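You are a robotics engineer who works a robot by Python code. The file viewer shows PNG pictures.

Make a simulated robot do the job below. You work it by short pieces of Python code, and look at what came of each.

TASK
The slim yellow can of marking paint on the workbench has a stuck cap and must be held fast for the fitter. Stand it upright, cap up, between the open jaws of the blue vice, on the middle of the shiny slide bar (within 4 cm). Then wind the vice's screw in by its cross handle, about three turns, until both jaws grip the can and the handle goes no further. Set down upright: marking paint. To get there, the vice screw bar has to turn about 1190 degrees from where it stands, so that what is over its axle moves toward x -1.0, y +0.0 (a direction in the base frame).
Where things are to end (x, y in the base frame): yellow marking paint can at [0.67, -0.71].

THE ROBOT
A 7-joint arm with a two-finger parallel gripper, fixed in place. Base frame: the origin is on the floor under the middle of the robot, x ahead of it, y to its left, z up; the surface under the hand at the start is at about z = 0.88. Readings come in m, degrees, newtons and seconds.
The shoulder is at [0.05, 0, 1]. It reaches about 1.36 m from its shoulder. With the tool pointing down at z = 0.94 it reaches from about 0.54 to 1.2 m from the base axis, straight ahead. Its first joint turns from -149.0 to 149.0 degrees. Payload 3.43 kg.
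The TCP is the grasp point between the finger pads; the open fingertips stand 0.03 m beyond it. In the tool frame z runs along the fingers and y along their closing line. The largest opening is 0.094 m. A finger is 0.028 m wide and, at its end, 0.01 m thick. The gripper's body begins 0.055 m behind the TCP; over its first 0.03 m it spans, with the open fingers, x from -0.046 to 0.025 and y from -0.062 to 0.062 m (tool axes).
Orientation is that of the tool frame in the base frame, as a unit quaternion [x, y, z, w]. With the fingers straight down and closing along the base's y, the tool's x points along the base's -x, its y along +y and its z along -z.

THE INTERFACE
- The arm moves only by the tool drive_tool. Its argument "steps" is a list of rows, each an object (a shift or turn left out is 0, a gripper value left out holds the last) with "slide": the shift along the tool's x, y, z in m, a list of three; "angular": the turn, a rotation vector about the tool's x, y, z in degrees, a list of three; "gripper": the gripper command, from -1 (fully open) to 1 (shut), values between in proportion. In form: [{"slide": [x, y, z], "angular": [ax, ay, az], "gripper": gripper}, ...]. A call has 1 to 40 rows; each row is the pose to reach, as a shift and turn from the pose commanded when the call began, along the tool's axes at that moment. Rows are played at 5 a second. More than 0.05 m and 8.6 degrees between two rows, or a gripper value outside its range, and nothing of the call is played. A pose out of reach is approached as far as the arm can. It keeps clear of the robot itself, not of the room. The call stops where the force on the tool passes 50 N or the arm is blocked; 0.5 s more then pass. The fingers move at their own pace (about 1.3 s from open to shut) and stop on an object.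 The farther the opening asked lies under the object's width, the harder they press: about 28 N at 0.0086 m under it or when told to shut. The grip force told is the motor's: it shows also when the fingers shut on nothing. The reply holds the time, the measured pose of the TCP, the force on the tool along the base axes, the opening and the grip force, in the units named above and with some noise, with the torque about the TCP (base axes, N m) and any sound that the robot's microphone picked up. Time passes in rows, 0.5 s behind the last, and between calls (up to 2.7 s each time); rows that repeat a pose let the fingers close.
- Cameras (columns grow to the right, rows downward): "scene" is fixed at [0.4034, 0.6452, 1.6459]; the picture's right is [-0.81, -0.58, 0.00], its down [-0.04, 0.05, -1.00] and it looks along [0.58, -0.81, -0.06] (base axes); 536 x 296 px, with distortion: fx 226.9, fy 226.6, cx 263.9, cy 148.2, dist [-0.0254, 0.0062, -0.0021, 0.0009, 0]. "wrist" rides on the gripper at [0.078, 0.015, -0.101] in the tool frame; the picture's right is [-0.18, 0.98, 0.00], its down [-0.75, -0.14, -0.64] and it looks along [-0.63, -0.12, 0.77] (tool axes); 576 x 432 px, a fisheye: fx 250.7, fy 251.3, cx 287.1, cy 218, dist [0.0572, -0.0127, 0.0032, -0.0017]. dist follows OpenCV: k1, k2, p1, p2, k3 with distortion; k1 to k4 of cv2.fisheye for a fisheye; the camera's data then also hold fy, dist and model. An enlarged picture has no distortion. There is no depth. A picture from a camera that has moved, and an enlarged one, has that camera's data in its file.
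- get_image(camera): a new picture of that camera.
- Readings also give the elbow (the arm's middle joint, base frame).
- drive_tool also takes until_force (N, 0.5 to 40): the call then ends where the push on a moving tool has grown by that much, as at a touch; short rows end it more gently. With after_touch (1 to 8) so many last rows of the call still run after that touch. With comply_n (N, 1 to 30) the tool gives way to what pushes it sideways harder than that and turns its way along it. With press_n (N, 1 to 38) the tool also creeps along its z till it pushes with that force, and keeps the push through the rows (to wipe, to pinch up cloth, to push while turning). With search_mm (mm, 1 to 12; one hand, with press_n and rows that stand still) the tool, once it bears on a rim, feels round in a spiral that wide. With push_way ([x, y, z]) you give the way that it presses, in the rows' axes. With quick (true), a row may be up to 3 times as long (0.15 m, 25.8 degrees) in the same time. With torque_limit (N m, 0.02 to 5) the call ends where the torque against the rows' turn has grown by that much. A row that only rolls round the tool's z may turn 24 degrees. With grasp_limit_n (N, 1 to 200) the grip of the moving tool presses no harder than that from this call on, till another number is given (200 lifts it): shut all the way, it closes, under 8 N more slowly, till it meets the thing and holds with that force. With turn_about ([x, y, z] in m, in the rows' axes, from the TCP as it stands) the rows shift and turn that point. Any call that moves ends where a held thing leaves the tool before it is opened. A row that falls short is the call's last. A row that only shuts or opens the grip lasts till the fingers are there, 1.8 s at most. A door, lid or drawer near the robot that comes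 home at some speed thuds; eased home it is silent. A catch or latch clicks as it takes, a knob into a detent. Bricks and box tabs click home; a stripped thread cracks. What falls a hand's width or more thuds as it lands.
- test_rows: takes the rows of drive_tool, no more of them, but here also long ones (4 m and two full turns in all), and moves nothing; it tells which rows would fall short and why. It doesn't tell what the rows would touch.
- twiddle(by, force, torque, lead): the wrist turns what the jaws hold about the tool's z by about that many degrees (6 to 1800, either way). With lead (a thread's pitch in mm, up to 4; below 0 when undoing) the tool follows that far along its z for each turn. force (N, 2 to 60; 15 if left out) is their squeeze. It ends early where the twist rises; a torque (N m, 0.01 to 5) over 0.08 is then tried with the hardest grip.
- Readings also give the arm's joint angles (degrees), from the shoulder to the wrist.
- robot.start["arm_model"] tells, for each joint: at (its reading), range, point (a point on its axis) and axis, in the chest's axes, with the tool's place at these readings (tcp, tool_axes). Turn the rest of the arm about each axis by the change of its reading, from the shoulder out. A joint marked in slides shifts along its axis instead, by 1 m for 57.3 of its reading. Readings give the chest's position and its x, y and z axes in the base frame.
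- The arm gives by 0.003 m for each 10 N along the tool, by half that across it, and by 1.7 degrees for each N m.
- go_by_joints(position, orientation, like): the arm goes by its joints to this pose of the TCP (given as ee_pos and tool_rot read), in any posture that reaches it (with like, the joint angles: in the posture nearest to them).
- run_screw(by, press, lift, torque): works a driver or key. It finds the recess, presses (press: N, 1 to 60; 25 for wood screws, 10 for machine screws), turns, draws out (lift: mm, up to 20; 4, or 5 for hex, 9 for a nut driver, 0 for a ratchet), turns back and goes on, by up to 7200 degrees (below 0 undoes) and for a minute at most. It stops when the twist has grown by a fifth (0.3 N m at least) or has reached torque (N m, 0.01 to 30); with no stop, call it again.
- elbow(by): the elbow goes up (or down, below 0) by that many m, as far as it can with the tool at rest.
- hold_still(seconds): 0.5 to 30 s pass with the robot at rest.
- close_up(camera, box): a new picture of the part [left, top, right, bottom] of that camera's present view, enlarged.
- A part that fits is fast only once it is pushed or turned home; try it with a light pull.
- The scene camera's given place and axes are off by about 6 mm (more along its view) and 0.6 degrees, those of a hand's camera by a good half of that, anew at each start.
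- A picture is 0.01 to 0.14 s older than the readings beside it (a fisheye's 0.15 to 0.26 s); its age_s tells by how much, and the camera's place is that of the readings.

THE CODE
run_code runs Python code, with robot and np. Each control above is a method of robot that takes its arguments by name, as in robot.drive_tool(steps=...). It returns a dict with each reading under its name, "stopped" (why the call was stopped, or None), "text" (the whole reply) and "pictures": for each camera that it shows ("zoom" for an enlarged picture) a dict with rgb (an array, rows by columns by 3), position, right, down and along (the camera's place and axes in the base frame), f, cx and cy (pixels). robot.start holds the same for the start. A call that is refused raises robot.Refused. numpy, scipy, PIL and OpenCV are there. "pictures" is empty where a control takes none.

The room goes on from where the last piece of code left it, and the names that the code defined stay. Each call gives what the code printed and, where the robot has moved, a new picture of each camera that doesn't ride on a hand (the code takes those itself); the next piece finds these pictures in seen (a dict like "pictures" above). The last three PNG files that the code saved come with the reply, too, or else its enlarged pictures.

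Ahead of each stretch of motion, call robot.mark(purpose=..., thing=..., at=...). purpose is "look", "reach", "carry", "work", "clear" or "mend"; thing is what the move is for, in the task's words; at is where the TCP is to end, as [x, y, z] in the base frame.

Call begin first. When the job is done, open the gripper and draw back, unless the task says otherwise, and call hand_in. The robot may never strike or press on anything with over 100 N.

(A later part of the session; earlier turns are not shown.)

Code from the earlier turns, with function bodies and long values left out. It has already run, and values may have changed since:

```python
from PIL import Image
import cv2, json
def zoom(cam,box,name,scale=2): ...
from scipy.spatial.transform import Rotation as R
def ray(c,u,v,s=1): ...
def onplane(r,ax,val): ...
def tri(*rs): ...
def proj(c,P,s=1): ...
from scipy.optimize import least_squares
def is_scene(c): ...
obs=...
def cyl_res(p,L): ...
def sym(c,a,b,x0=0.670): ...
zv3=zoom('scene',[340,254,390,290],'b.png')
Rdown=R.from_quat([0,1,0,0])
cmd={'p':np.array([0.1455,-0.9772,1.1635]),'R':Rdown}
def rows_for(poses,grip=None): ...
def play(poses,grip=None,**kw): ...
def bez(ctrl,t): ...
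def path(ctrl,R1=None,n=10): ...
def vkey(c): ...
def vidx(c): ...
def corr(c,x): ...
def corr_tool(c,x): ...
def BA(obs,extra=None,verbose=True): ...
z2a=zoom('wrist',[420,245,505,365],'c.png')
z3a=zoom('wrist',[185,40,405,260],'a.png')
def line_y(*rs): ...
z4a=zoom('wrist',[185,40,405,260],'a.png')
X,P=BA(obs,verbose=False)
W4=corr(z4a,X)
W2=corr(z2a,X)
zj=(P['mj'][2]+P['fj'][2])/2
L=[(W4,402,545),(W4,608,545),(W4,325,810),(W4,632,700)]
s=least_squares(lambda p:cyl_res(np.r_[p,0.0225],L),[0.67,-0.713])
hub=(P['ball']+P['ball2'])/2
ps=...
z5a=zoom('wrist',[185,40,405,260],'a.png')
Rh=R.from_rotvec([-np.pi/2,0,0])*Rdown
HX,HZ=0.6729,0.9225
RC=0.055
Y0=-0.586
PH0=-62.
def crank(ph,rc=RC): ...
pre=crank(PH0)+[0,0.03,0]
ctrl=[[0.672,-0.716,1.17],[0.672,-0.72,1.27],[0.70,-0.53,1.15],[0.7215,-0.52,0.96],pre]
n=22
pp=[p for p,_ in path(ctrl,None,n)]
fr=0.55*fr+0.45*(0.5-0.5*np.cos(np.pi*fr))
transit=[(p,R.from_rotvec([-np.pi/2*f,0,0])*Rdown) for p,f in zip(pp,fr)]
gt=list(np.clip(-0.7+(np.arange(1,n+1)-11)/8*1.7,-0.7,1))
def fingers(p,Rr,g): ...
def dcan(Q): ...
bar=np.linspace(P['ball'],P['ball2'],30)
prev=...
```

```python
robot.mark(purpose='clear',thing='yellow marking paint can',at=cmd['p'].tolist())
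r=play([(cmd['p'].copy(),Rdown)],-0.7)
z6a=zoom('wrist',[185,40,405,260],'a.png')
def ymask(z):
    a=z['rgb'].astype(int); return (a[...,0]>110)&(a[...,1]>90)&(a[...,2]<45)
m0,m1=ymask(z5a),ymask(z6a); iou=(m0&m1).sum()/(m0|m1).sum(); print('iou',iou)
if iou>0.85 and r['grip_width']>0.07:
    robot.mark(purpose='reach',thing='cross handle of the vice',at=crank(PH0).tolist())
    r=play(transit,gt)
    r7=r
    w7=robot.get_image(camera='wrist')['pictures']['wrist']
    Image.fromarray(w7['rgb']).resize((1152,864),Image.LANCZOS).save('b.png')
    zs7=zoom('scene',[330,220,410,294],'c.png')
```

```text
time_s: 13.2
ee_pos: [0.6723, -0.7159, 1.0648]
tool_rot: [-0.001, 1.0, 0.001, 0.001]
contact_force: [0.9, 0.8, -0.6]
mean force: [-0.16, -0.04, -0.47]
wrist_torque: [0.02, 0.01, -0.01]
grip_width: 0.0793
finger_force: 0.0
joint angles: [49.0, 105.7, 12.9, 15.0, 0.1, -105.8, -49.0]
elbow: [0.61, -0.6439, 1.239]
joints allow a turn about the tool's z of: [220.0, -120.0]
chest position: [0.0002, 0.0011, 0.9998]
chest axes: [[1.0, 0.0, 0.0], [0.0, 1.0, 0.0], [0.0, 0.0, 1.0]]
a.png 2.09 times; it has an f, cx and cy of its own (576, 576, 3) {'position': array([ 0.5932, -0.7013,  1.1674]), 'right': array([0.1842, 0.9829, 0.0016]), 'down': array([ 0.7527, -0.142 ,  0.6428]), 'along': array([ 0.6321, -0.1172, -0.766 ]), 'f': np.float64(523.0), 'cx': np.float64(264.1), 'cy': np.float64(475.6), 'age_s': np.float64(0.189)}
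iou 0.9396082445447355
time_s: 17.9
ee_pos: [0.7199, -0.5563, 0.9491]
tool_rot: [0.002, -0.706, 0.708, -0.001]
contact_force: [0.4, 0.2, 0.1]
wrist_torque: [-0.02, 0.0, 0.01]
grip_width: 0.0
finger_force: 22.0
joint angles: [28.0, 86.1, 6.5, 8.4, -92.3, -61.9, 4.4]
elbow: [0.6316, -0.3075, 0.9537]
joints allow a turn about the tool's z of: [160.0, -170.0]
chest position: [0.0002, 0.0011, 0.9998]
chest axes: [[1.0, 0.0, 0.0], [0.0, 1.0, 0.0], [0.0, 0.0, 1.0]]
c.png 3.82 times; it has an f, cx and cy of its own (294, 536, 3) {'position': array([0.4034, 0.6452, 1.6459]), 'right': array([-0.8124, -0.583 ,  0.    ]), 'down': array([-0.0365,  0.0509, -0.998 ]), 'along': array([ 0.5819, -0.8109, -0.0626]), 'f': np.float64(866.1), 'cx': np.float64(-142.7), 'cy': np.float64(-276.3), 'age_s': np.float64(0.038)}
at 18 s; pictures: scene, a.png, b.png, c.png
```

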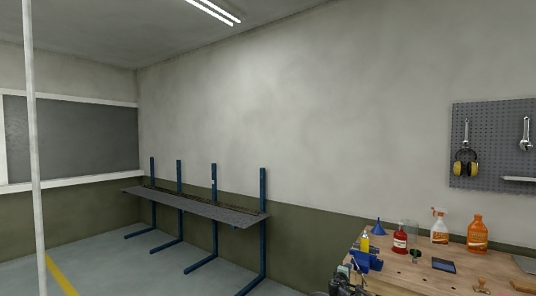

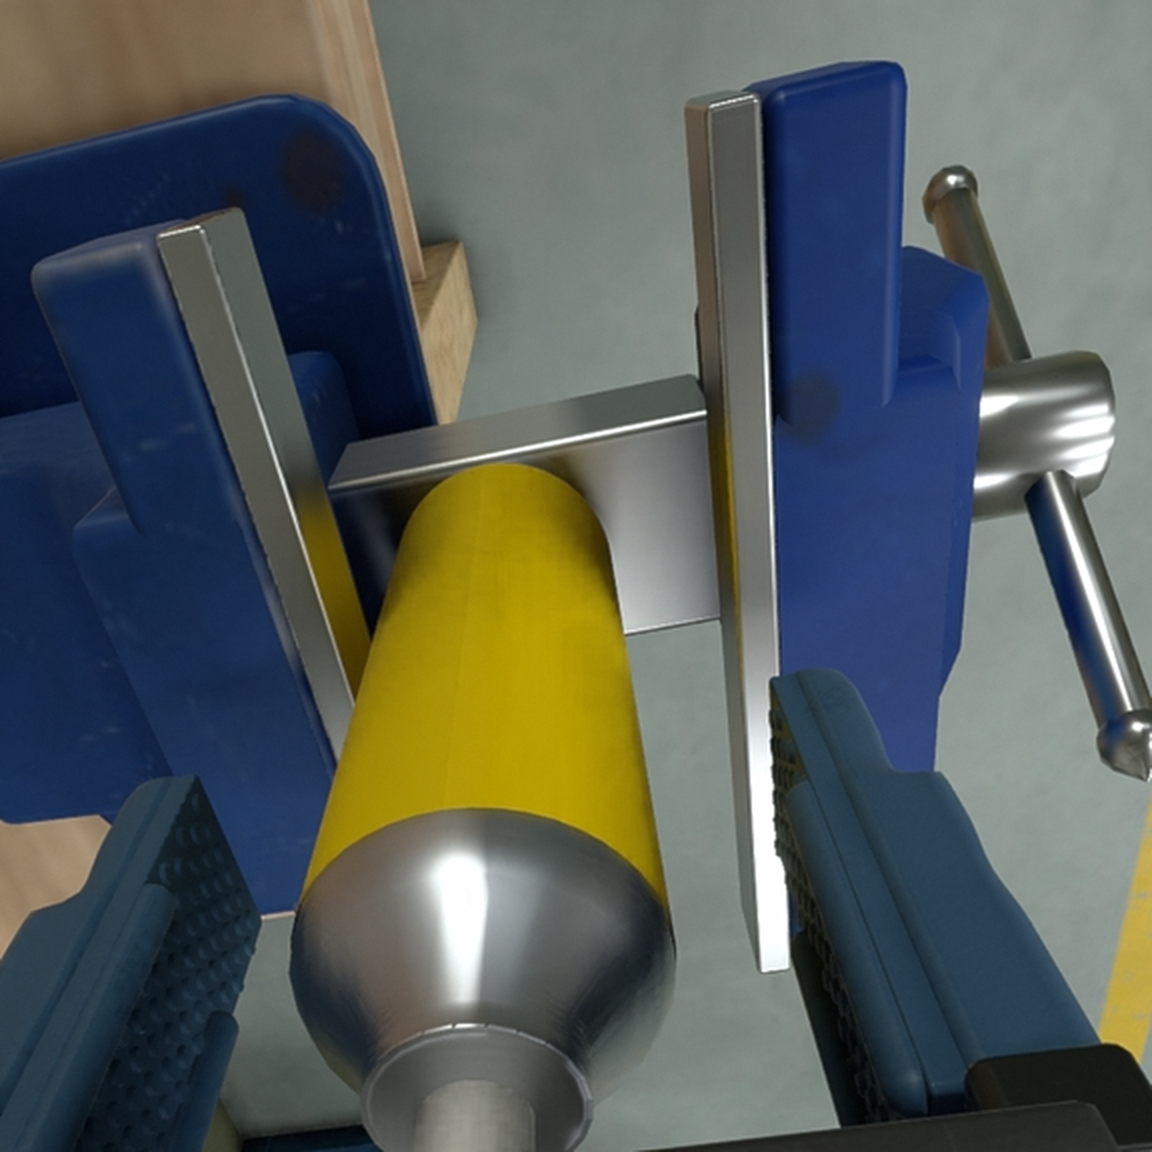

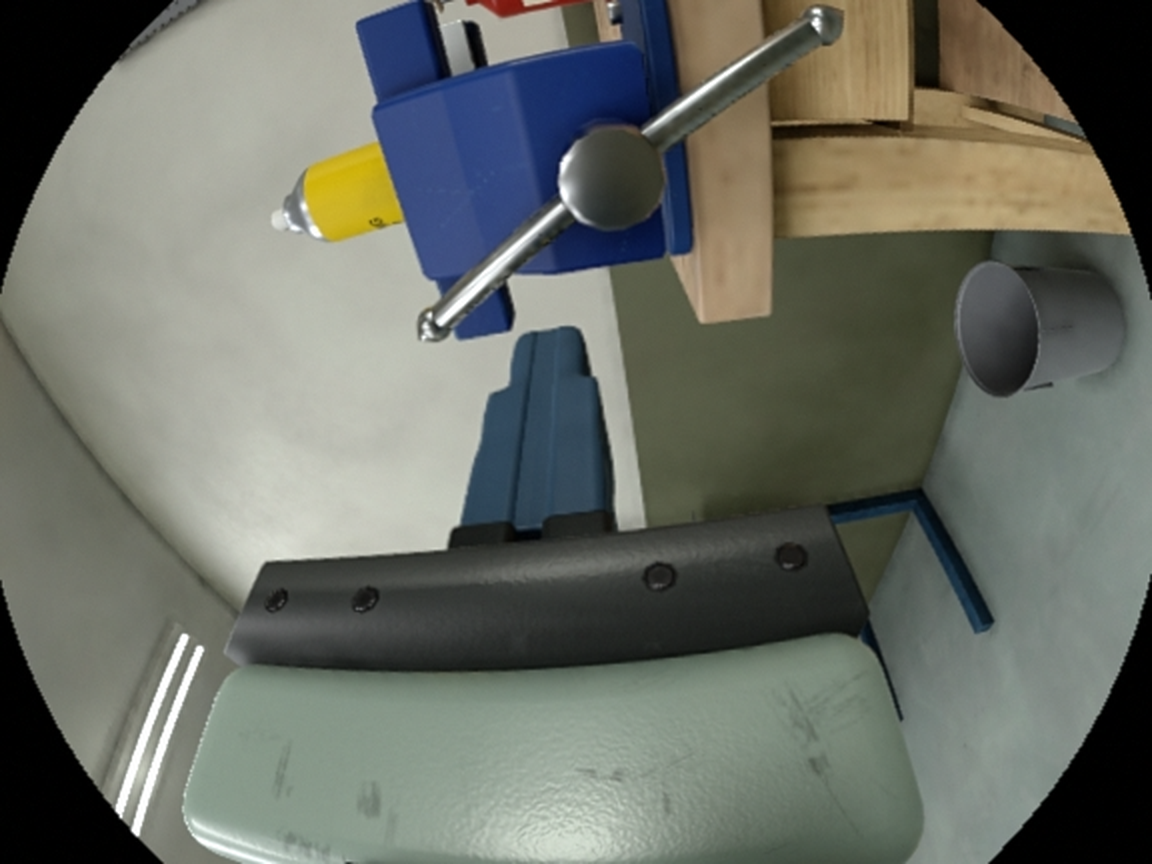

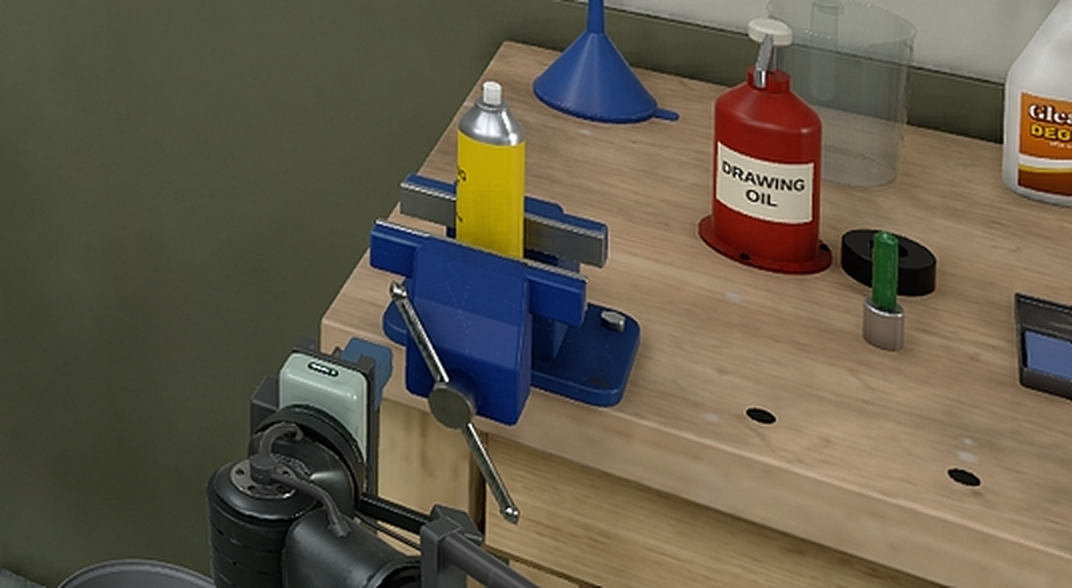

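```python
obs['ball']+=[(w7,433,325)]
obs['ball2']+=[(w7,821,25)]
X,P=BA(obs,verbose=False)
W7=corr(w7,X)
hub=(P['ball']+P['ball2'])/2;print('hub',hub,P['ball'],P['ball2'],X[12],proj(W7,[P['ball'],P['ball2']],2))
print('hub face',onplane(ray(W7,611,178,2),1,-0.590), tri(ray(W7,611,178,2),ray(corr(zv3,X),440,290,2)))
print('tip',proj(W7,np.array(r7['ee_pos'])+R.from_quat(r7['tool_rot']).apply([[0.014,0,0.03],[0.014,0.01,0.016],[0.014,-0.01,0.016],[0.014,0.01,0.0]]),2))
print(cmd['p'],r7['ee_pos'])
```

```text
hub [ 0.6702 -0.6027  0.9264] [ 0.7079 -0.6029  0.9922] [ 0.6324 -0.6025  0.8606] 0.8810223221303071 [[432.5734 326.8214]
 [821.8143  25.8645]]
hub face [ 0.6685 -0.59    0.9258] (array([ 0.67  , -0.5936,  0.9258]), [0.0008, 0.0008])
tip [[552.1841 321.6038]
 [586.2188 339.1677]
 [514.178  351.1247]
 [586.8756 371.2064]]
[ 0.7215 -0.556   0.9483] [0.7199, -0.5563, 0.9491]
at 18 s; pictures: none, as the robot has not moved
```

```python
HX,HZ=0.6705,0.9255; Y0=-0.5865; RC=0.054
robot.mark(purpose='work',thing='cross handle of the vice screw',at=crank(300).tolist())
e=crank(-62)
ps=[(cmd['p']+(e-cmd['p'])*f,Rh) for f in (0.2,0.55,0.87)]
angs=[-61,-56,-49,-40,-28,-12,8]+list(np.arange(32,273,24))+[290,300]
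ps+=[(crank(a),Rh) for a in angs]
r=play(ps,1)
w8=robot.get_image(camera='wrist')['pictures']['wrist']
Image.fromarray(w8['rgb']).resize((1152,864),Image.LANCZOS).save('b.png')
zs8=zoom('scene',[330,220,410,294],'c.png')
print(cmd['p'])
```

```text
time_s: 23.0
ee_pos: [0.7176, -0.5942, 0.955]
tool_rot: [0.002, -0.706, 0.708, -0.002]
contact_force: [0.7, 0.7, -2.9]
wrist_torque: [0.02, -0.02, 0.0]
grip_width: 0.0
finger_force: 22.1
joint angles: [30.5, 86.6, 7.0, 8.7, -92.1, -59.4, 4.0]
elbow: [0.6318, -0.344, 0.9605]
joints allow a turn about the tool's z of: [160.0, -170.0]
chest position: [0.0002, 0.0011, 0.9998]
chest axes: [[1.0, 0.0, 0.0], [0.0, 1.0, 0.0], [0.0, 0.0, 1.0]]
c.png 3.82 times; it has an f, cx and cy of its own (294, 536, 3) {'position': array([0.4034, 0.6452, 1.6459]), 'right': array([-0.8124, -0.583 ,  0.    ]), 'down': array([-0.0365,  0.0509, -0.998 ]), 'along': array([ 0.5819, -0.8109, -0.0626]), 'f': np.float64(866.1), 'cx': np.float64(-142.7), 'cy': np.float64(-276.3), 'age_s': np.float64(0.032)}
[ 0.7181 -0.5923  0.953 ]
at 23 s; pictures: scene, b.png, c.png
```

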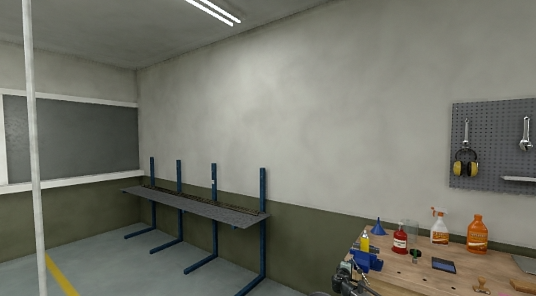

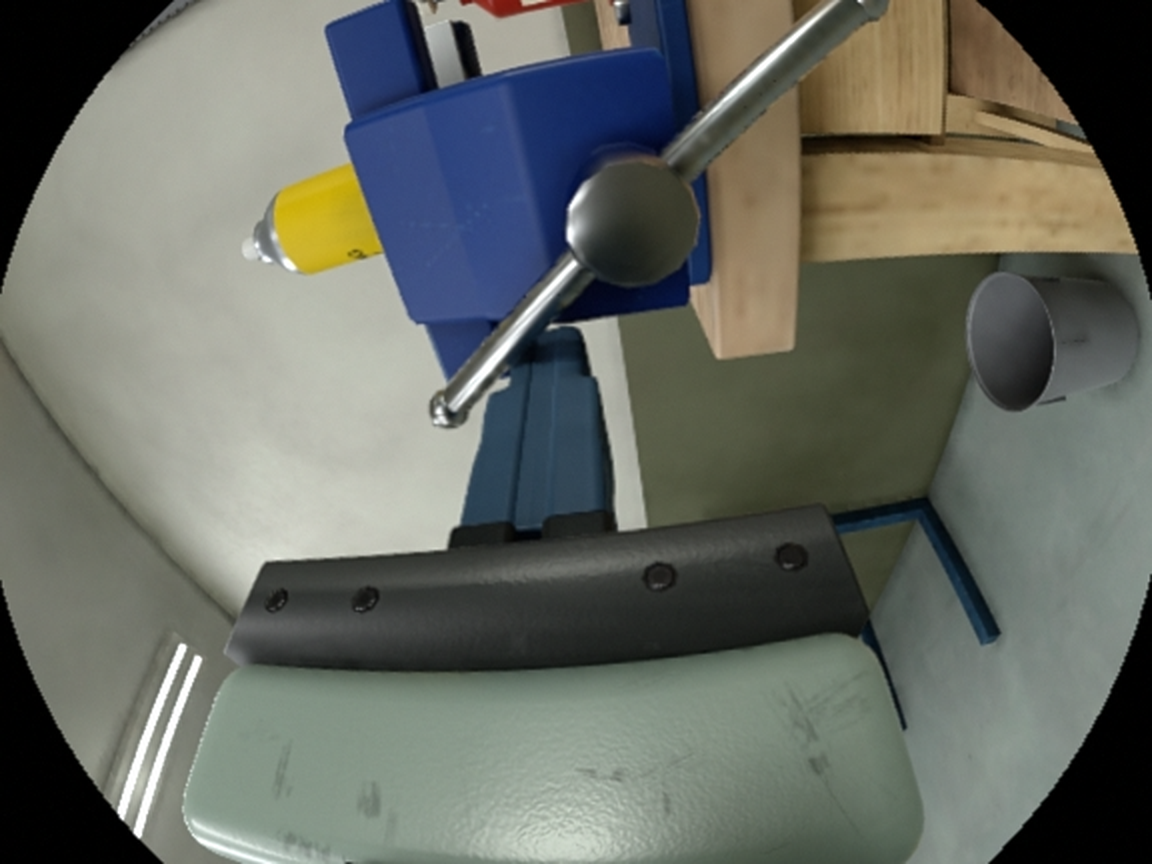

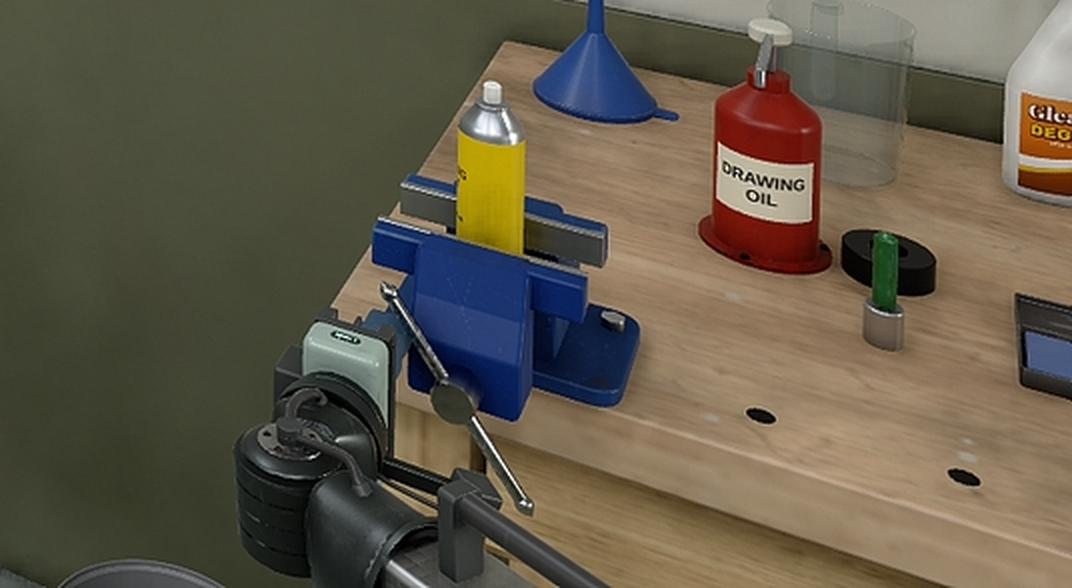

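```python
def shift(a,b,box):
    l,t,rr,bb=box
    A=cv2.cvtColor(a['rgb'],cv2.COLOR_RGB2GRAY).astype(np.float32);B=cv2.cvtColor(b['rgb'],cv2.COLOR_RGB2GRAY).astype(np.float32)
    A=cv2.resize(A,None,fx=8,fy=8,interpolation=cv2.INTER_CUBIC);B=cv2.resize(B,None,fx=8,fy=8,interpolation=cv2.INTER_CUBIC)
    T=A[t*4:bb*4,l*4:rr*4];m=80
    res=cv2.matchTemplate(B[t*4-m:bb*4+m,l*4-m:rr*4+m],T,cv2.TM_CCOEFF_NORMED)
    _,v,_,loc=cv2.minMaxLoc(res);return (np.array(loc)-m)/4,v
S=corr(zs7,X)
print('jaw shift px',shift(zs7,zs8,(492,395,530,432)),shift(zs7,zs8,(362,225,395,278)),'per 6mm',proj(S,P['mj']+[0,-0.006,0],2)-proj(S,P['mj'],2))
print('can',shift(zs7,zs8,(455,75,530,160)))
W8=corr(w8,X)
b=tri(ray(W8,448,409,2),ray(S,388,291,2));print(b)
def barfit(L):
    def f(p):
        out=[]
        for c,u,v,sg in L:
            q=np.array([0.6702-sg*0.076*np.sin(p[0]),p[1],0.9264+sg*0.076*np.cos(p[0])])
            out+=list(proj(c,q,2)[0]-[u,v])
        return out
    s=least_squares(f,[0.3,-0.61]);return np.degrees(s.x[0]),s.x[1],np.round(s.fun,1)
print(barfit([(W8,448,409,1),(S,388,291,1),(S,526,506,-1)]))
print(barfit([(W7,433,325,1),(S,398,290,1),(S,511,514,-1)]))
```

```text
jaw shift px (array([ 1.75, -4.25]), 0.9937695860862732) (array([ 2.  , -3.25]), 0.986910879611969) per 6mm [[ 1.4601 -3.6576]]
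can (array([ 0.25, -0.5 ]), 0.9944074749946594)
(array([ 0.7163, -0.6072,  0.9881]), [0.0003, 0.0003])
(np.float64(-36.664459369007226), np.float64(-0.6067409790284575), array([ 1.8, -0.4,  1.3,  1.5, -2.4,  1.1]))
(np.float64(-29.85381373532154), np.float64(-0.6038116095719192), array([-0.1,  1. ,  1.5,  0.9, -0.3, -1.9]))
at 23 s; pictures: none, as the robot has not moved
```

```python
Y0=-0.5855
robot.mark(purpose='work',thing='cross handle of the vice screw',at=crank(1112).tolist())
angs=[308,324]+list(np.linspace(347,1088,32))+[1104,1112]
r=play([(crank(a),Rh) for a in angs],1)
w9=robot.get_image(camera='wrist')['pictures']['wrist']
Image.fromarray(w9['rgb']).resize((1152,864),Image.LANCZOS).save('b.png')
zs9=zoom('scene',[330,220,410,294],'c.png')
print(cmd['p'])
print('jaw shift px',shift(zs7,zs9,(362,225,395,278)),'can',shift(zs7,zs9,(455,75,530,160)))
```

```text
time_s: 30.6
ee_pos: [0.6402, -0.6048, 0.975]
tool_rot: [0.001, -0.707, 0.707, -0.001]
contact_force: [1.6, 0.0, 0.6]
wrist_torque: [-0.04, 0.02, 0.03]
grip_width: 0.0
finger_force: 22.0
joint angles: [34.4, 88.0, 5.5, 6.9, -91.4, -55.6, 2.5]
elbow: [0.5604, -0.3454, 0.9777]
joints allow a turn about the tool's z of: [170.0, -170.0]
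chest position: [0.0002, 0.0011, 0.9998]
chest axes: [[1.0, 0.0, 0.0], [0.0, 1.0, 0.0], [0.0, 0.0, 1.0]]
c.png 3.82 times; it has an f, cx and cy of its own (294, 536, 3) {'position': array([0.4034, 0.6452, 1.6459]), 'right': array([-0.8124, -0.583 ,  0.    ]), 'down': array([-0.0365,  0.0509, -0.998 ]), 'along': array([ 0.5819, -0.8109, -0.0626]), 'f': np.float64(866.1), 'cx': np.float64(-142.7), 'cy': np.float64(-276.3), 'age_s': np.float64(0.031)}
[ 0.6414 -0.6049  0.9721]
jaw shift px (array([  7.  , -10.75]), 0.9706165790557861) can (array([ 0.25, -0.5 ]), 0.9933122992515564)
at 31 s; pictures: scene, b.png, c.png
```

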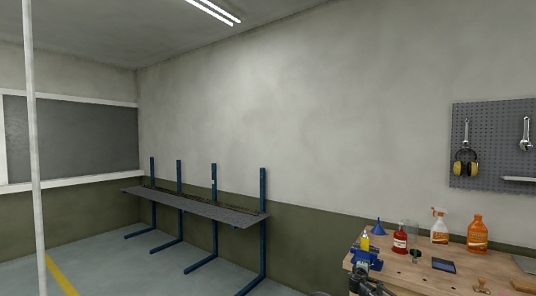

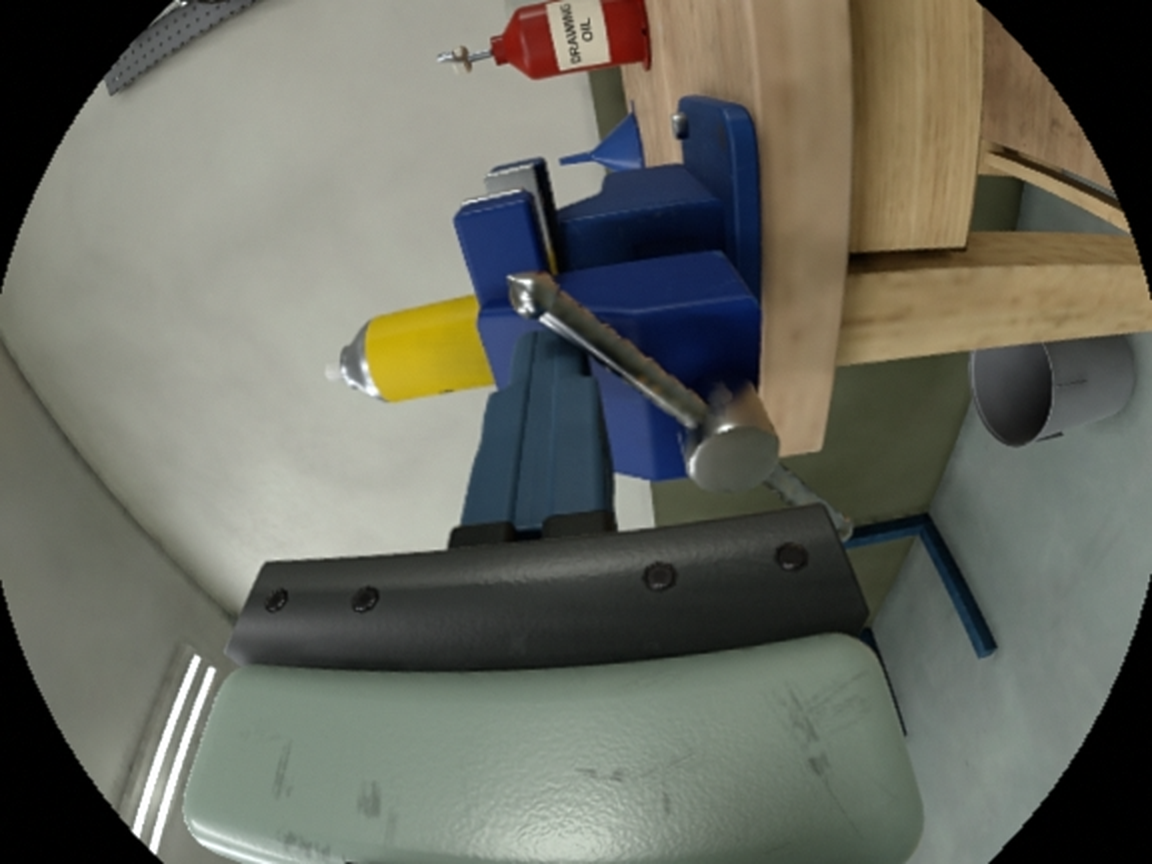

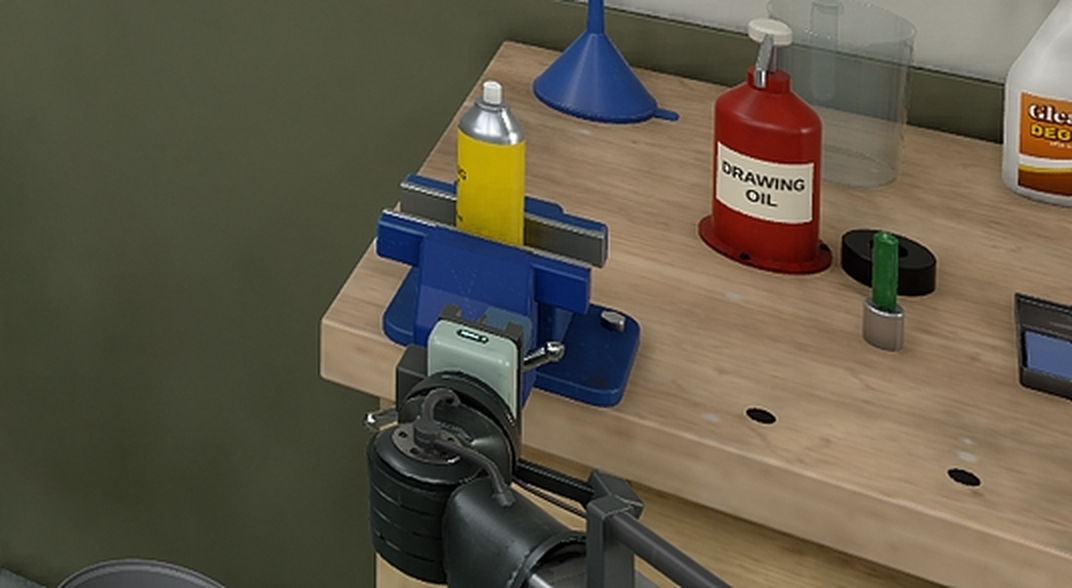

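```python
print(barfit([(S,555,351,1),(S,371,422,-1)]))
robot.mark(purpose='work',thing='cross handle of the vice screw',at=crank(1148).tolist())
angs=np.arange(1116,1200,4)
r=play([(crank(a),Rh) for a in angs],1,until_force=18)
r10=r
w10=robot.get_image(camera='wrist')['pictures']['wrist']
Image.fromarray(w10['rgb']).resize((1152,864),Image.LANCZOS).save('b.png')
zs10=zoom('scene',[330,220,410,294],'c.png')
p=np.array(r['ee_pos']);print('finger angle',1080+np.degrees(np.arctan2(HX-p[0],p[2]-HZ)))
print('jaw shift px',shift(zs7,zs10,(362,225,395,278)),'can',shift(zs7,zs10,(455,75,530,160)))
```

```text
(np.float64(51.9400457671008), np.float64(-0.6214794210112032), array([-0.4,  0.2,  0.2, -0.2]))
time_s: 33.2
ee_pos: [0.6249, -0.6056, 0.953]
tool_rot: [0.007, -0.702, 0.712, -0.004]
contact_force: [3.9, -0.6, 2.9]
wrist_torque: [-0.03, 0.04, 0.09]
grip_width: 0.0
finger_force: 21.9
joint angles: [35.3, 86.0, 5.1, 6.5, -93.9, -54.0, 5.3]
elbow: [0.5399, -0.3477, 0.9585]
joints allow a turn about the tool's z of: [160.0, -170.0]
chest position: [0.0002, 0.0011, 0.9998]
chest axes: [[1.0, 0.0, 0.0], [0.0, 1.0, 0.0], [0.0, 0.0, 1.0]]
stopped in row 10: the force on the tool changed by as much as was asked; the commanded pose now lies on the row's line, as far along as the tool got
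c.png 3.82 times; it has an f, cx and cy of its own (294, 536, 3) {'position': array([0.4034, 0.6452, 1.6459]), 'right': array([-0.8124, -0.583 ,  0.    ]), 'down': array([-0.0365,  0.0509, -0.998 ]), 'along': array([ 0.5819, -0.8109, -0.0626]), 'f': np.float64(866.1), 'cx': np.float64(-142.7), 'cy': np.float64(-276.3), 'age_s': np.float64(0.037)}
finger angle 1138.9070744575818
jaw shift px (array([  7., -11.]), 0.9742092490196228) can (array([ 0.25, -0.75]), 0.9916526675224304)
at 33 s; pictures: scene, b.png, c.png
```

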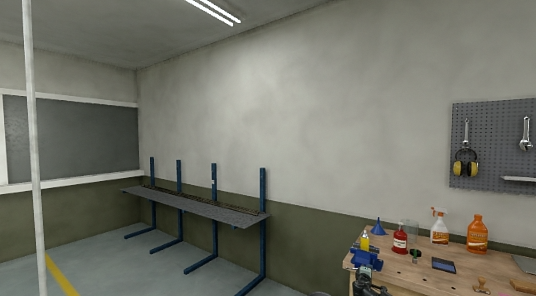

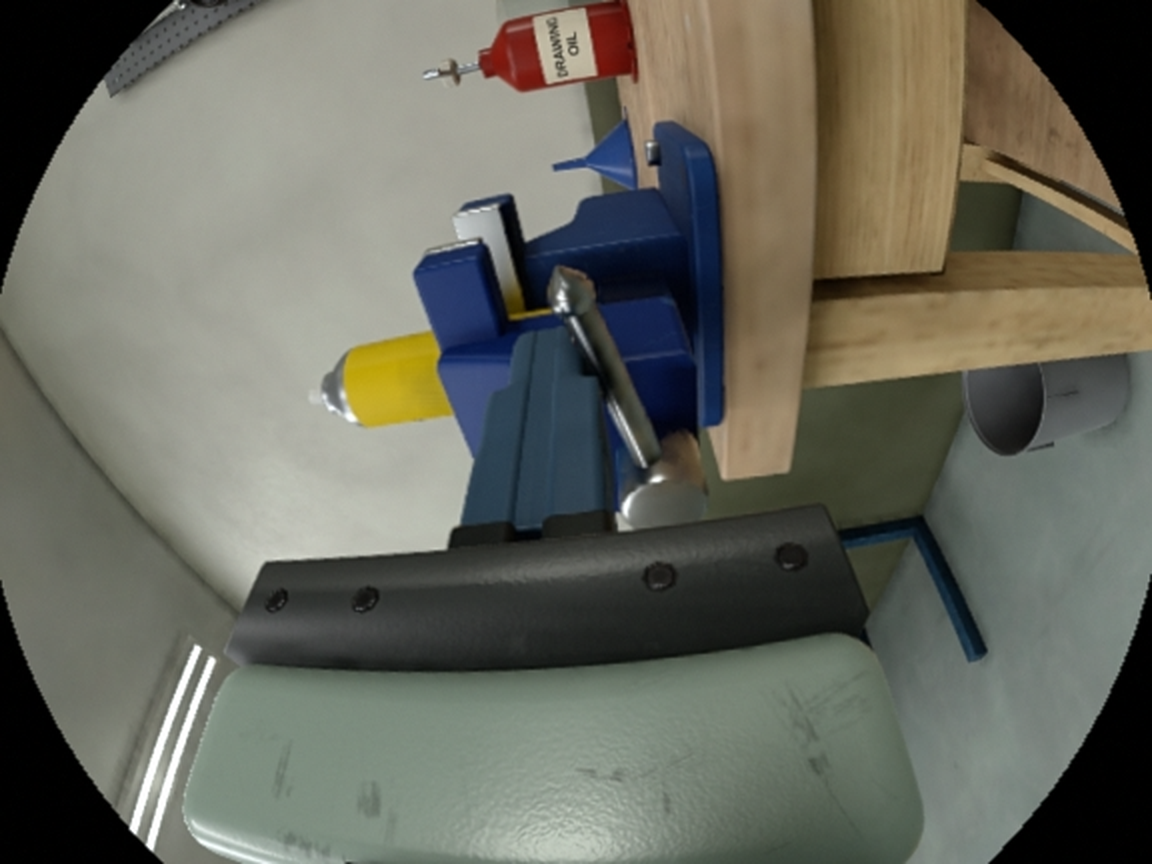

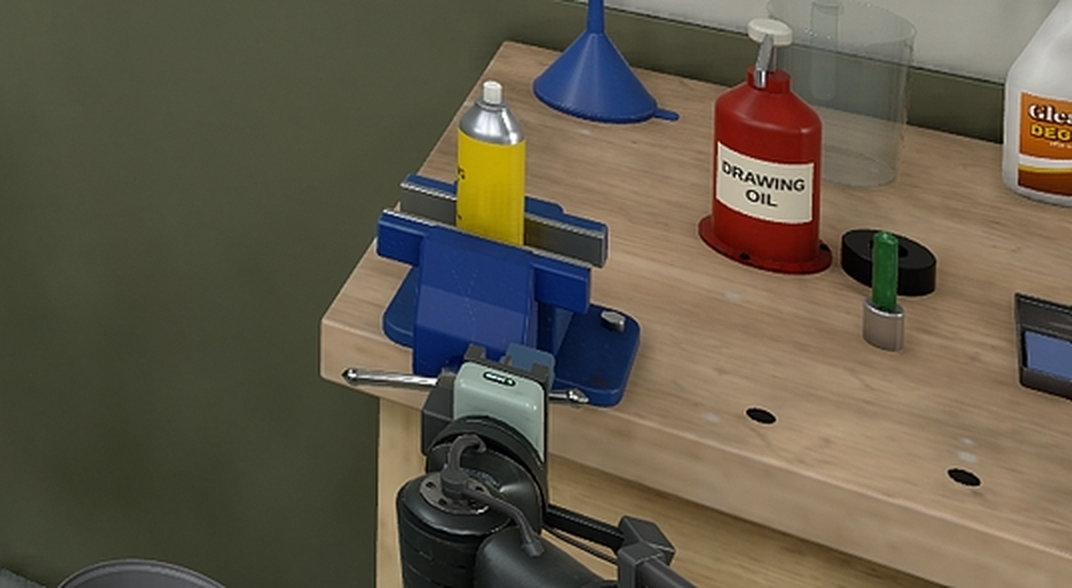

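```python
a=barfit([(S,576,397,1),(S,352,376,-1)]);print(a,'total',1080+a[0]+29.85)
a=barfit([(S,576,397,1),(S,352,376,-1),(corr(w10,X),571,295,1)]);print(a,'total',1080+a[0]+29.85)
print('cap',tri(ray(S,492,86,2),ray(corr(w10,X),310,397,2)))
z11=zoom('wrist',[150,80,370,260],'a.png')
z12=zoom('scene',[342,226,396,272],'b.png')
```

```text
(np.float64(75.94657448080223), np.float64(-0.62309115211978), array([0.3, 0.4, 0.9, 0.3])) total 1185.796574480802
(np.float64(75.38000035815433), np.float64(-0.6232134550411684), array([ 0.1, -0.9,  1.2,  1.2,  1.1,  0.2])) total 1185.2300003581543
cap (array([ 0.6695, -0.7139,  1.1118]), [0.0023, 0.0023])
a.png 2.22 times; it has an f, cx and cy of its own (576, 576, 3) {'position': array([ 0.5454, -0.5063,  0.9393]), 'right': array([ 0.1794, -0.0103, -0.9837]), 'down': array([0.7446, 0.655 , 0.1289]), 'along': array([ 0.643 , -0.7556,  0.1252]), 'f': np.float64(556.1), 'cx': np.float64(367.7), 'cy': np.float64(421.5), 'age_s': np.float64(0.191)}
b.png 6.17 times; it has an f, cx and cy of its own (294, 536, 3) {'position': array([0.4034, 0.6452, 1.6459]), 'right': array([-0.8124, -0.583 ,  0.    ]), 'down': array([-0.0365,  0.0509, -0.998 ]), 'along': array([ 0.5819, -0.8109, -0.0626]), 'f': np.float64(1399.2), 'cx': np.float64(-387.7), 'cy': np.float64(-484.7), 'age_s': np.float64(0.037)}
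at 33 s; pictures: a.png, b.png
```

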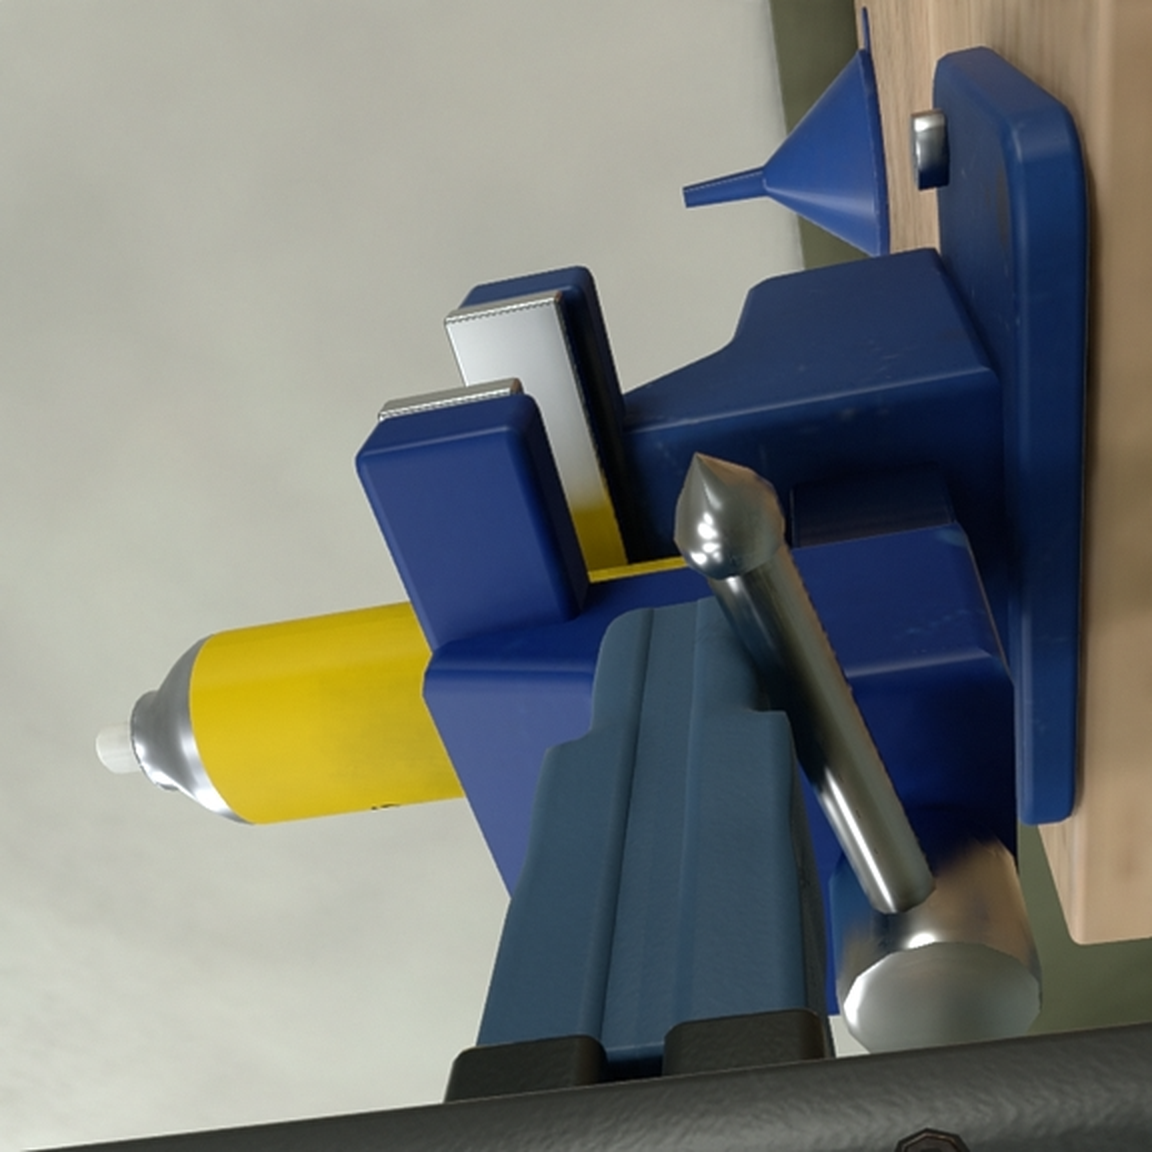

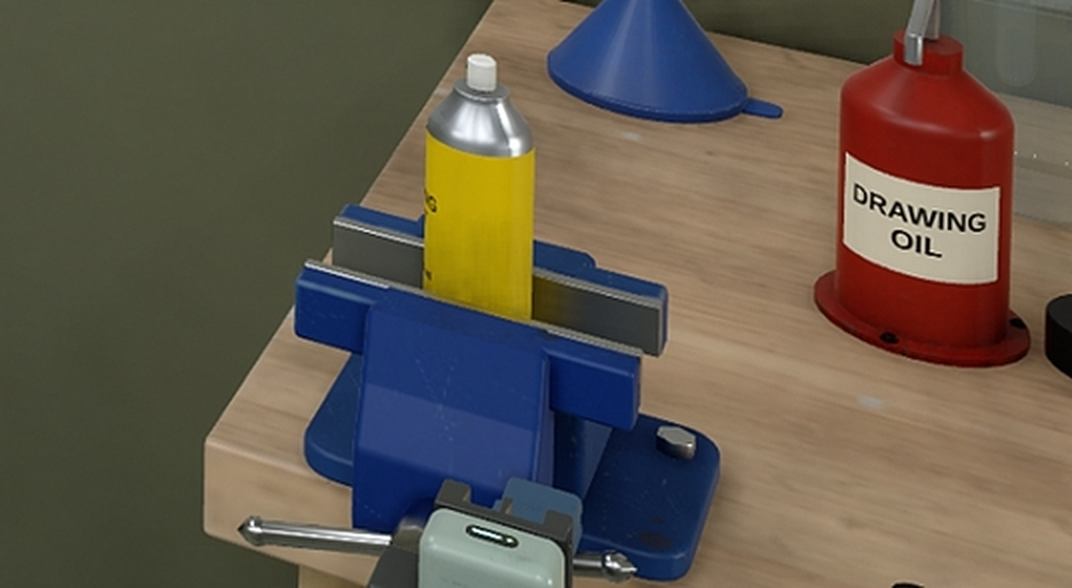

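```python
robot.mark(purpose='work',thing='cross handle of the vice screw',at=crank(1146).tolist())
angs=np.arange(1141.5,1170,2.5)
r=play([(crank(a),Rh) for a in angs],1,until_force=24)
w11=robot.get_image(camera='wrist')['pictures']['wrist']
z13=zoom('wrist',[150,80,370,260],'a.png')
z14=zoom('scene',[342,226,396,272],'b.png')
p=np.array(r['ee_pos']);print('finger angle',1080+np.degrees(np.arctan2(HX-p[0],p[2]-HZ)))
print('ball shift',shift(z12,z14,(232,510,275,552)),'can',shift(z12,z14,(420,45,545,170)))
```

```text
time_s: 35.9
ee_pos: [0.6233, -0.6043, 0.9426]
tool_rot: [0.008, -0.701, 0.713, -0.002]
contact_force: [3.0, -0.5, 7.8]
wrist_torque: [-0.13, 0.11, 0.01]
grip_width: 0.0
finger_force: 22.0
joint angles: [35.4, 85.0, 5.1, 6.5, -94.9, -54.0, 6.4]
elbow: [0.5393, -0.3486, 0.9474]
joints allow a turn about the tool's z of: [160.0, -180.0]
chest position: [0.0001, 0.0012, 0.9998]
chest axes: [[1.0, 0.0, 0.0001], [0.0, 1.0, -0.0002], [-0.0001, 0.0002, 1.0]]
stopped in row 11: the force on the tool changed by as much as was asked; the commanded pose now lies on the row's line, as far along as the tool got
a.png 2.22 times; it has an f, cx and cy of its own (576, 576, 3) {'position': array([ 0.5436, -0.5065,  0.9266]), 'right': array([ 0.1759, -0.0143, -0.9843]), 'down': array([0.7446, 0.656 , 0.1235]), 'along': array([ 0.6439, -0.7547,  0.1261]), 'f': np.float64(556.1), 'cx': np.float64(367.7), 'cy': np.float64(421.5), 'age_s': np.float64(0.167)}
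b.png 6.17 times; it has an f, cx and cy of its own (294, 536, 3) {'position': array([0.4034, 0.6452, 1.6459]), 'right': array([-0.8124, -0.583 ,  0.    ]), 'down': array([-0.0365,  0.0509, -0.998 ]), 'along': array([ 0.5819, -0.8109, -0.0626]), 'f': np.float64(1399.2), 'cx': np.float64(-387.7), 'cy': np.float64(-484.7), 'age_s': np.float64(0.046)}
finger angle 1150.0851491395813
ball shift (array([-5.25, 16.75]), 0.4500391185283661) can (array([0., 0.]), 0.9987037777900696)
at 36 s; pictures: scene, a.png, b.png
```

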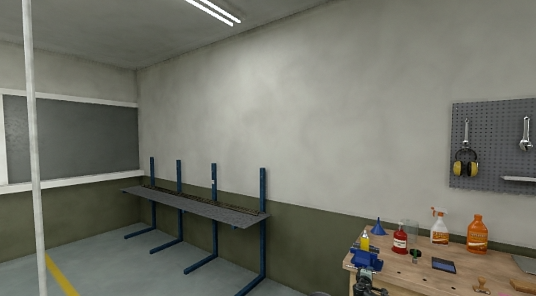

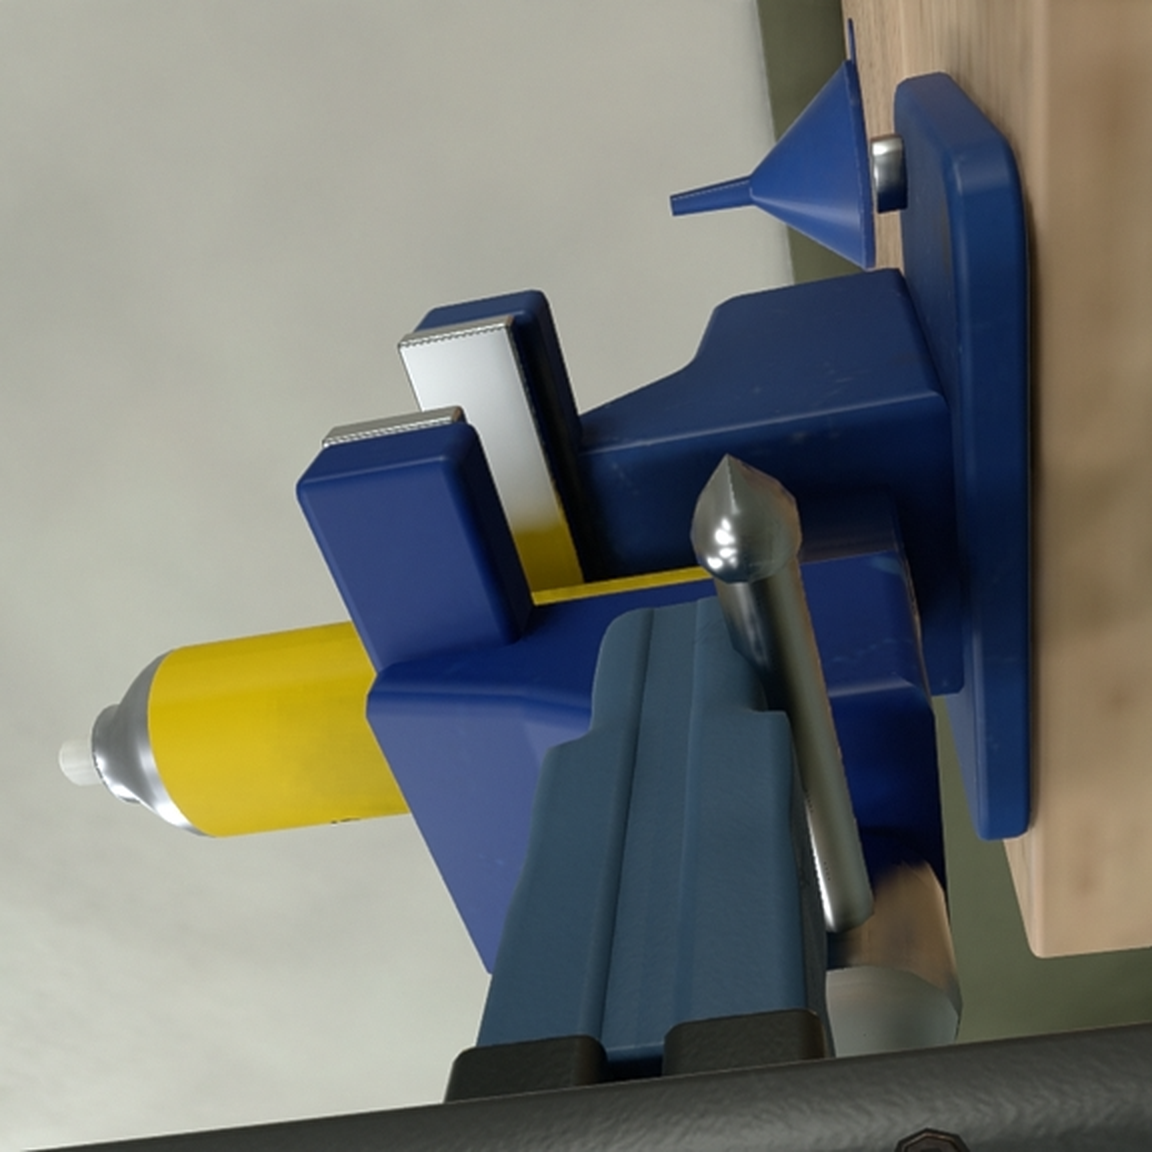

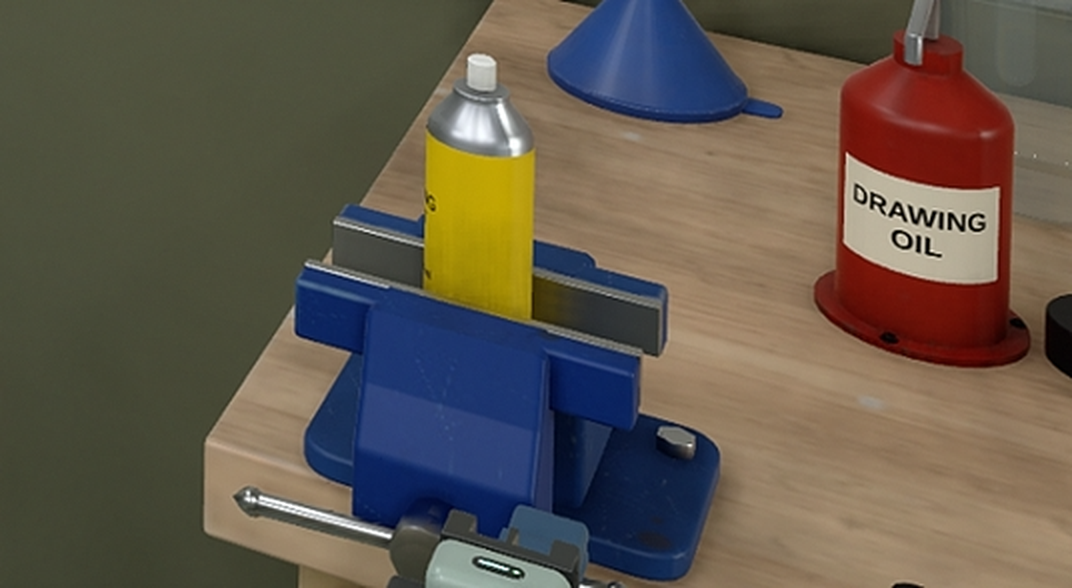

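```python
p0=cmd['p'].copy()
end=p0+[0,0.10,0.035]
robot.mark(purpose='clear',thing='cross handle of the vice screw',at=end.tolist())
ps=path([p0+[0,0,0.016],p0+[0,0.02,0.02],end],Rh,10)
g=[1,1,1,1,0.6,0.2,-0.2,-0.6,-1,-1]
r=play(ps,g)
z15=zoom('wrist',[150,80,370,260],'a.png')
z16=zoom('scene',[342,226,396,272],'b.png')
z17=zoom('scene',[335,195,495,296],'c.png')
```

```text
time_s: 38.2
ee_pos: [0.6235, -0.5074, 0.9758]
tool_rot: [0.002, 0.71, -0.705, 0.001]
contact_force: [-0.7, -0.6, 0.6]
wrist_torque: [0.03, -0.02, 0.01]
grip_width: 0.094
finger_force: 0.1
joint angles: [28.1, 88.0, 3.7, 5.0, -90.7, -62.0, 2.3]
elbow: [0.5345, -0.258, 0.978]
joints allow a turn about the tool's z of: [170.0, -170.0]
chest position: [0.0002, 0.0011, 0.9998]
chest axes: [[1.0, 0.0, 0.0], [0.0, 1.0, 0.0], [0.0, 0.0, 1.0]]
a.png 2.22 times; it has an f, cx and cy of its own (576, 576, 3) {'position': array([ 0.5442, -0.4054,  0.9616]), 'right': array([ 0.1871,  0.005 , -0.9823]), 'down': array([0.7543, 0.64  , 0.147 ]), 'along': array([ 0.6293, -0.7684,  0.116 ]), 'f': np.float64(556.1), 'cx': np.float64(367.7), 'cy': np.float64(421.5), 'age_s': np.float64(0.168)}
b.png 6.17 times; it has an f, cx and cy of its own (294, 536, 3) {'position': array([0.4034, 0.6452, 1.6459]), 'right': array([-0.8124, -0.583 ,  0.    ]), 'down': array([-0.0365,  0.0509, -0.998 ]), 'along': array([ 0.5819, -0.8109, -0.0626]), 'f': np.float64(1399.2), 'cx': np.float64(-387.7), 'cy': np.float64(-484.7), 'age_s': np.float64(0.047)}
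c.png 2.78 times; it has an f, cx and cy of its own (294, 536, 3) {'position': array([0.4034, 0.6452, 1.6459]), 'right': array([-0.8124, -0.583 ,  0.    ]), 'down': array([-0.0365,  0.0509, -0.998 ]), 'along': array([ 0.5819, -0.8109, -0.0626]), 'f': np.float64(631.2), 'cx': np.float64(-160.7), 'cy': np.float64(-131.1), 'age_s': np.float64(0.047)}
at 38 s; pictures: scene, a.png, b.png, c.png
```

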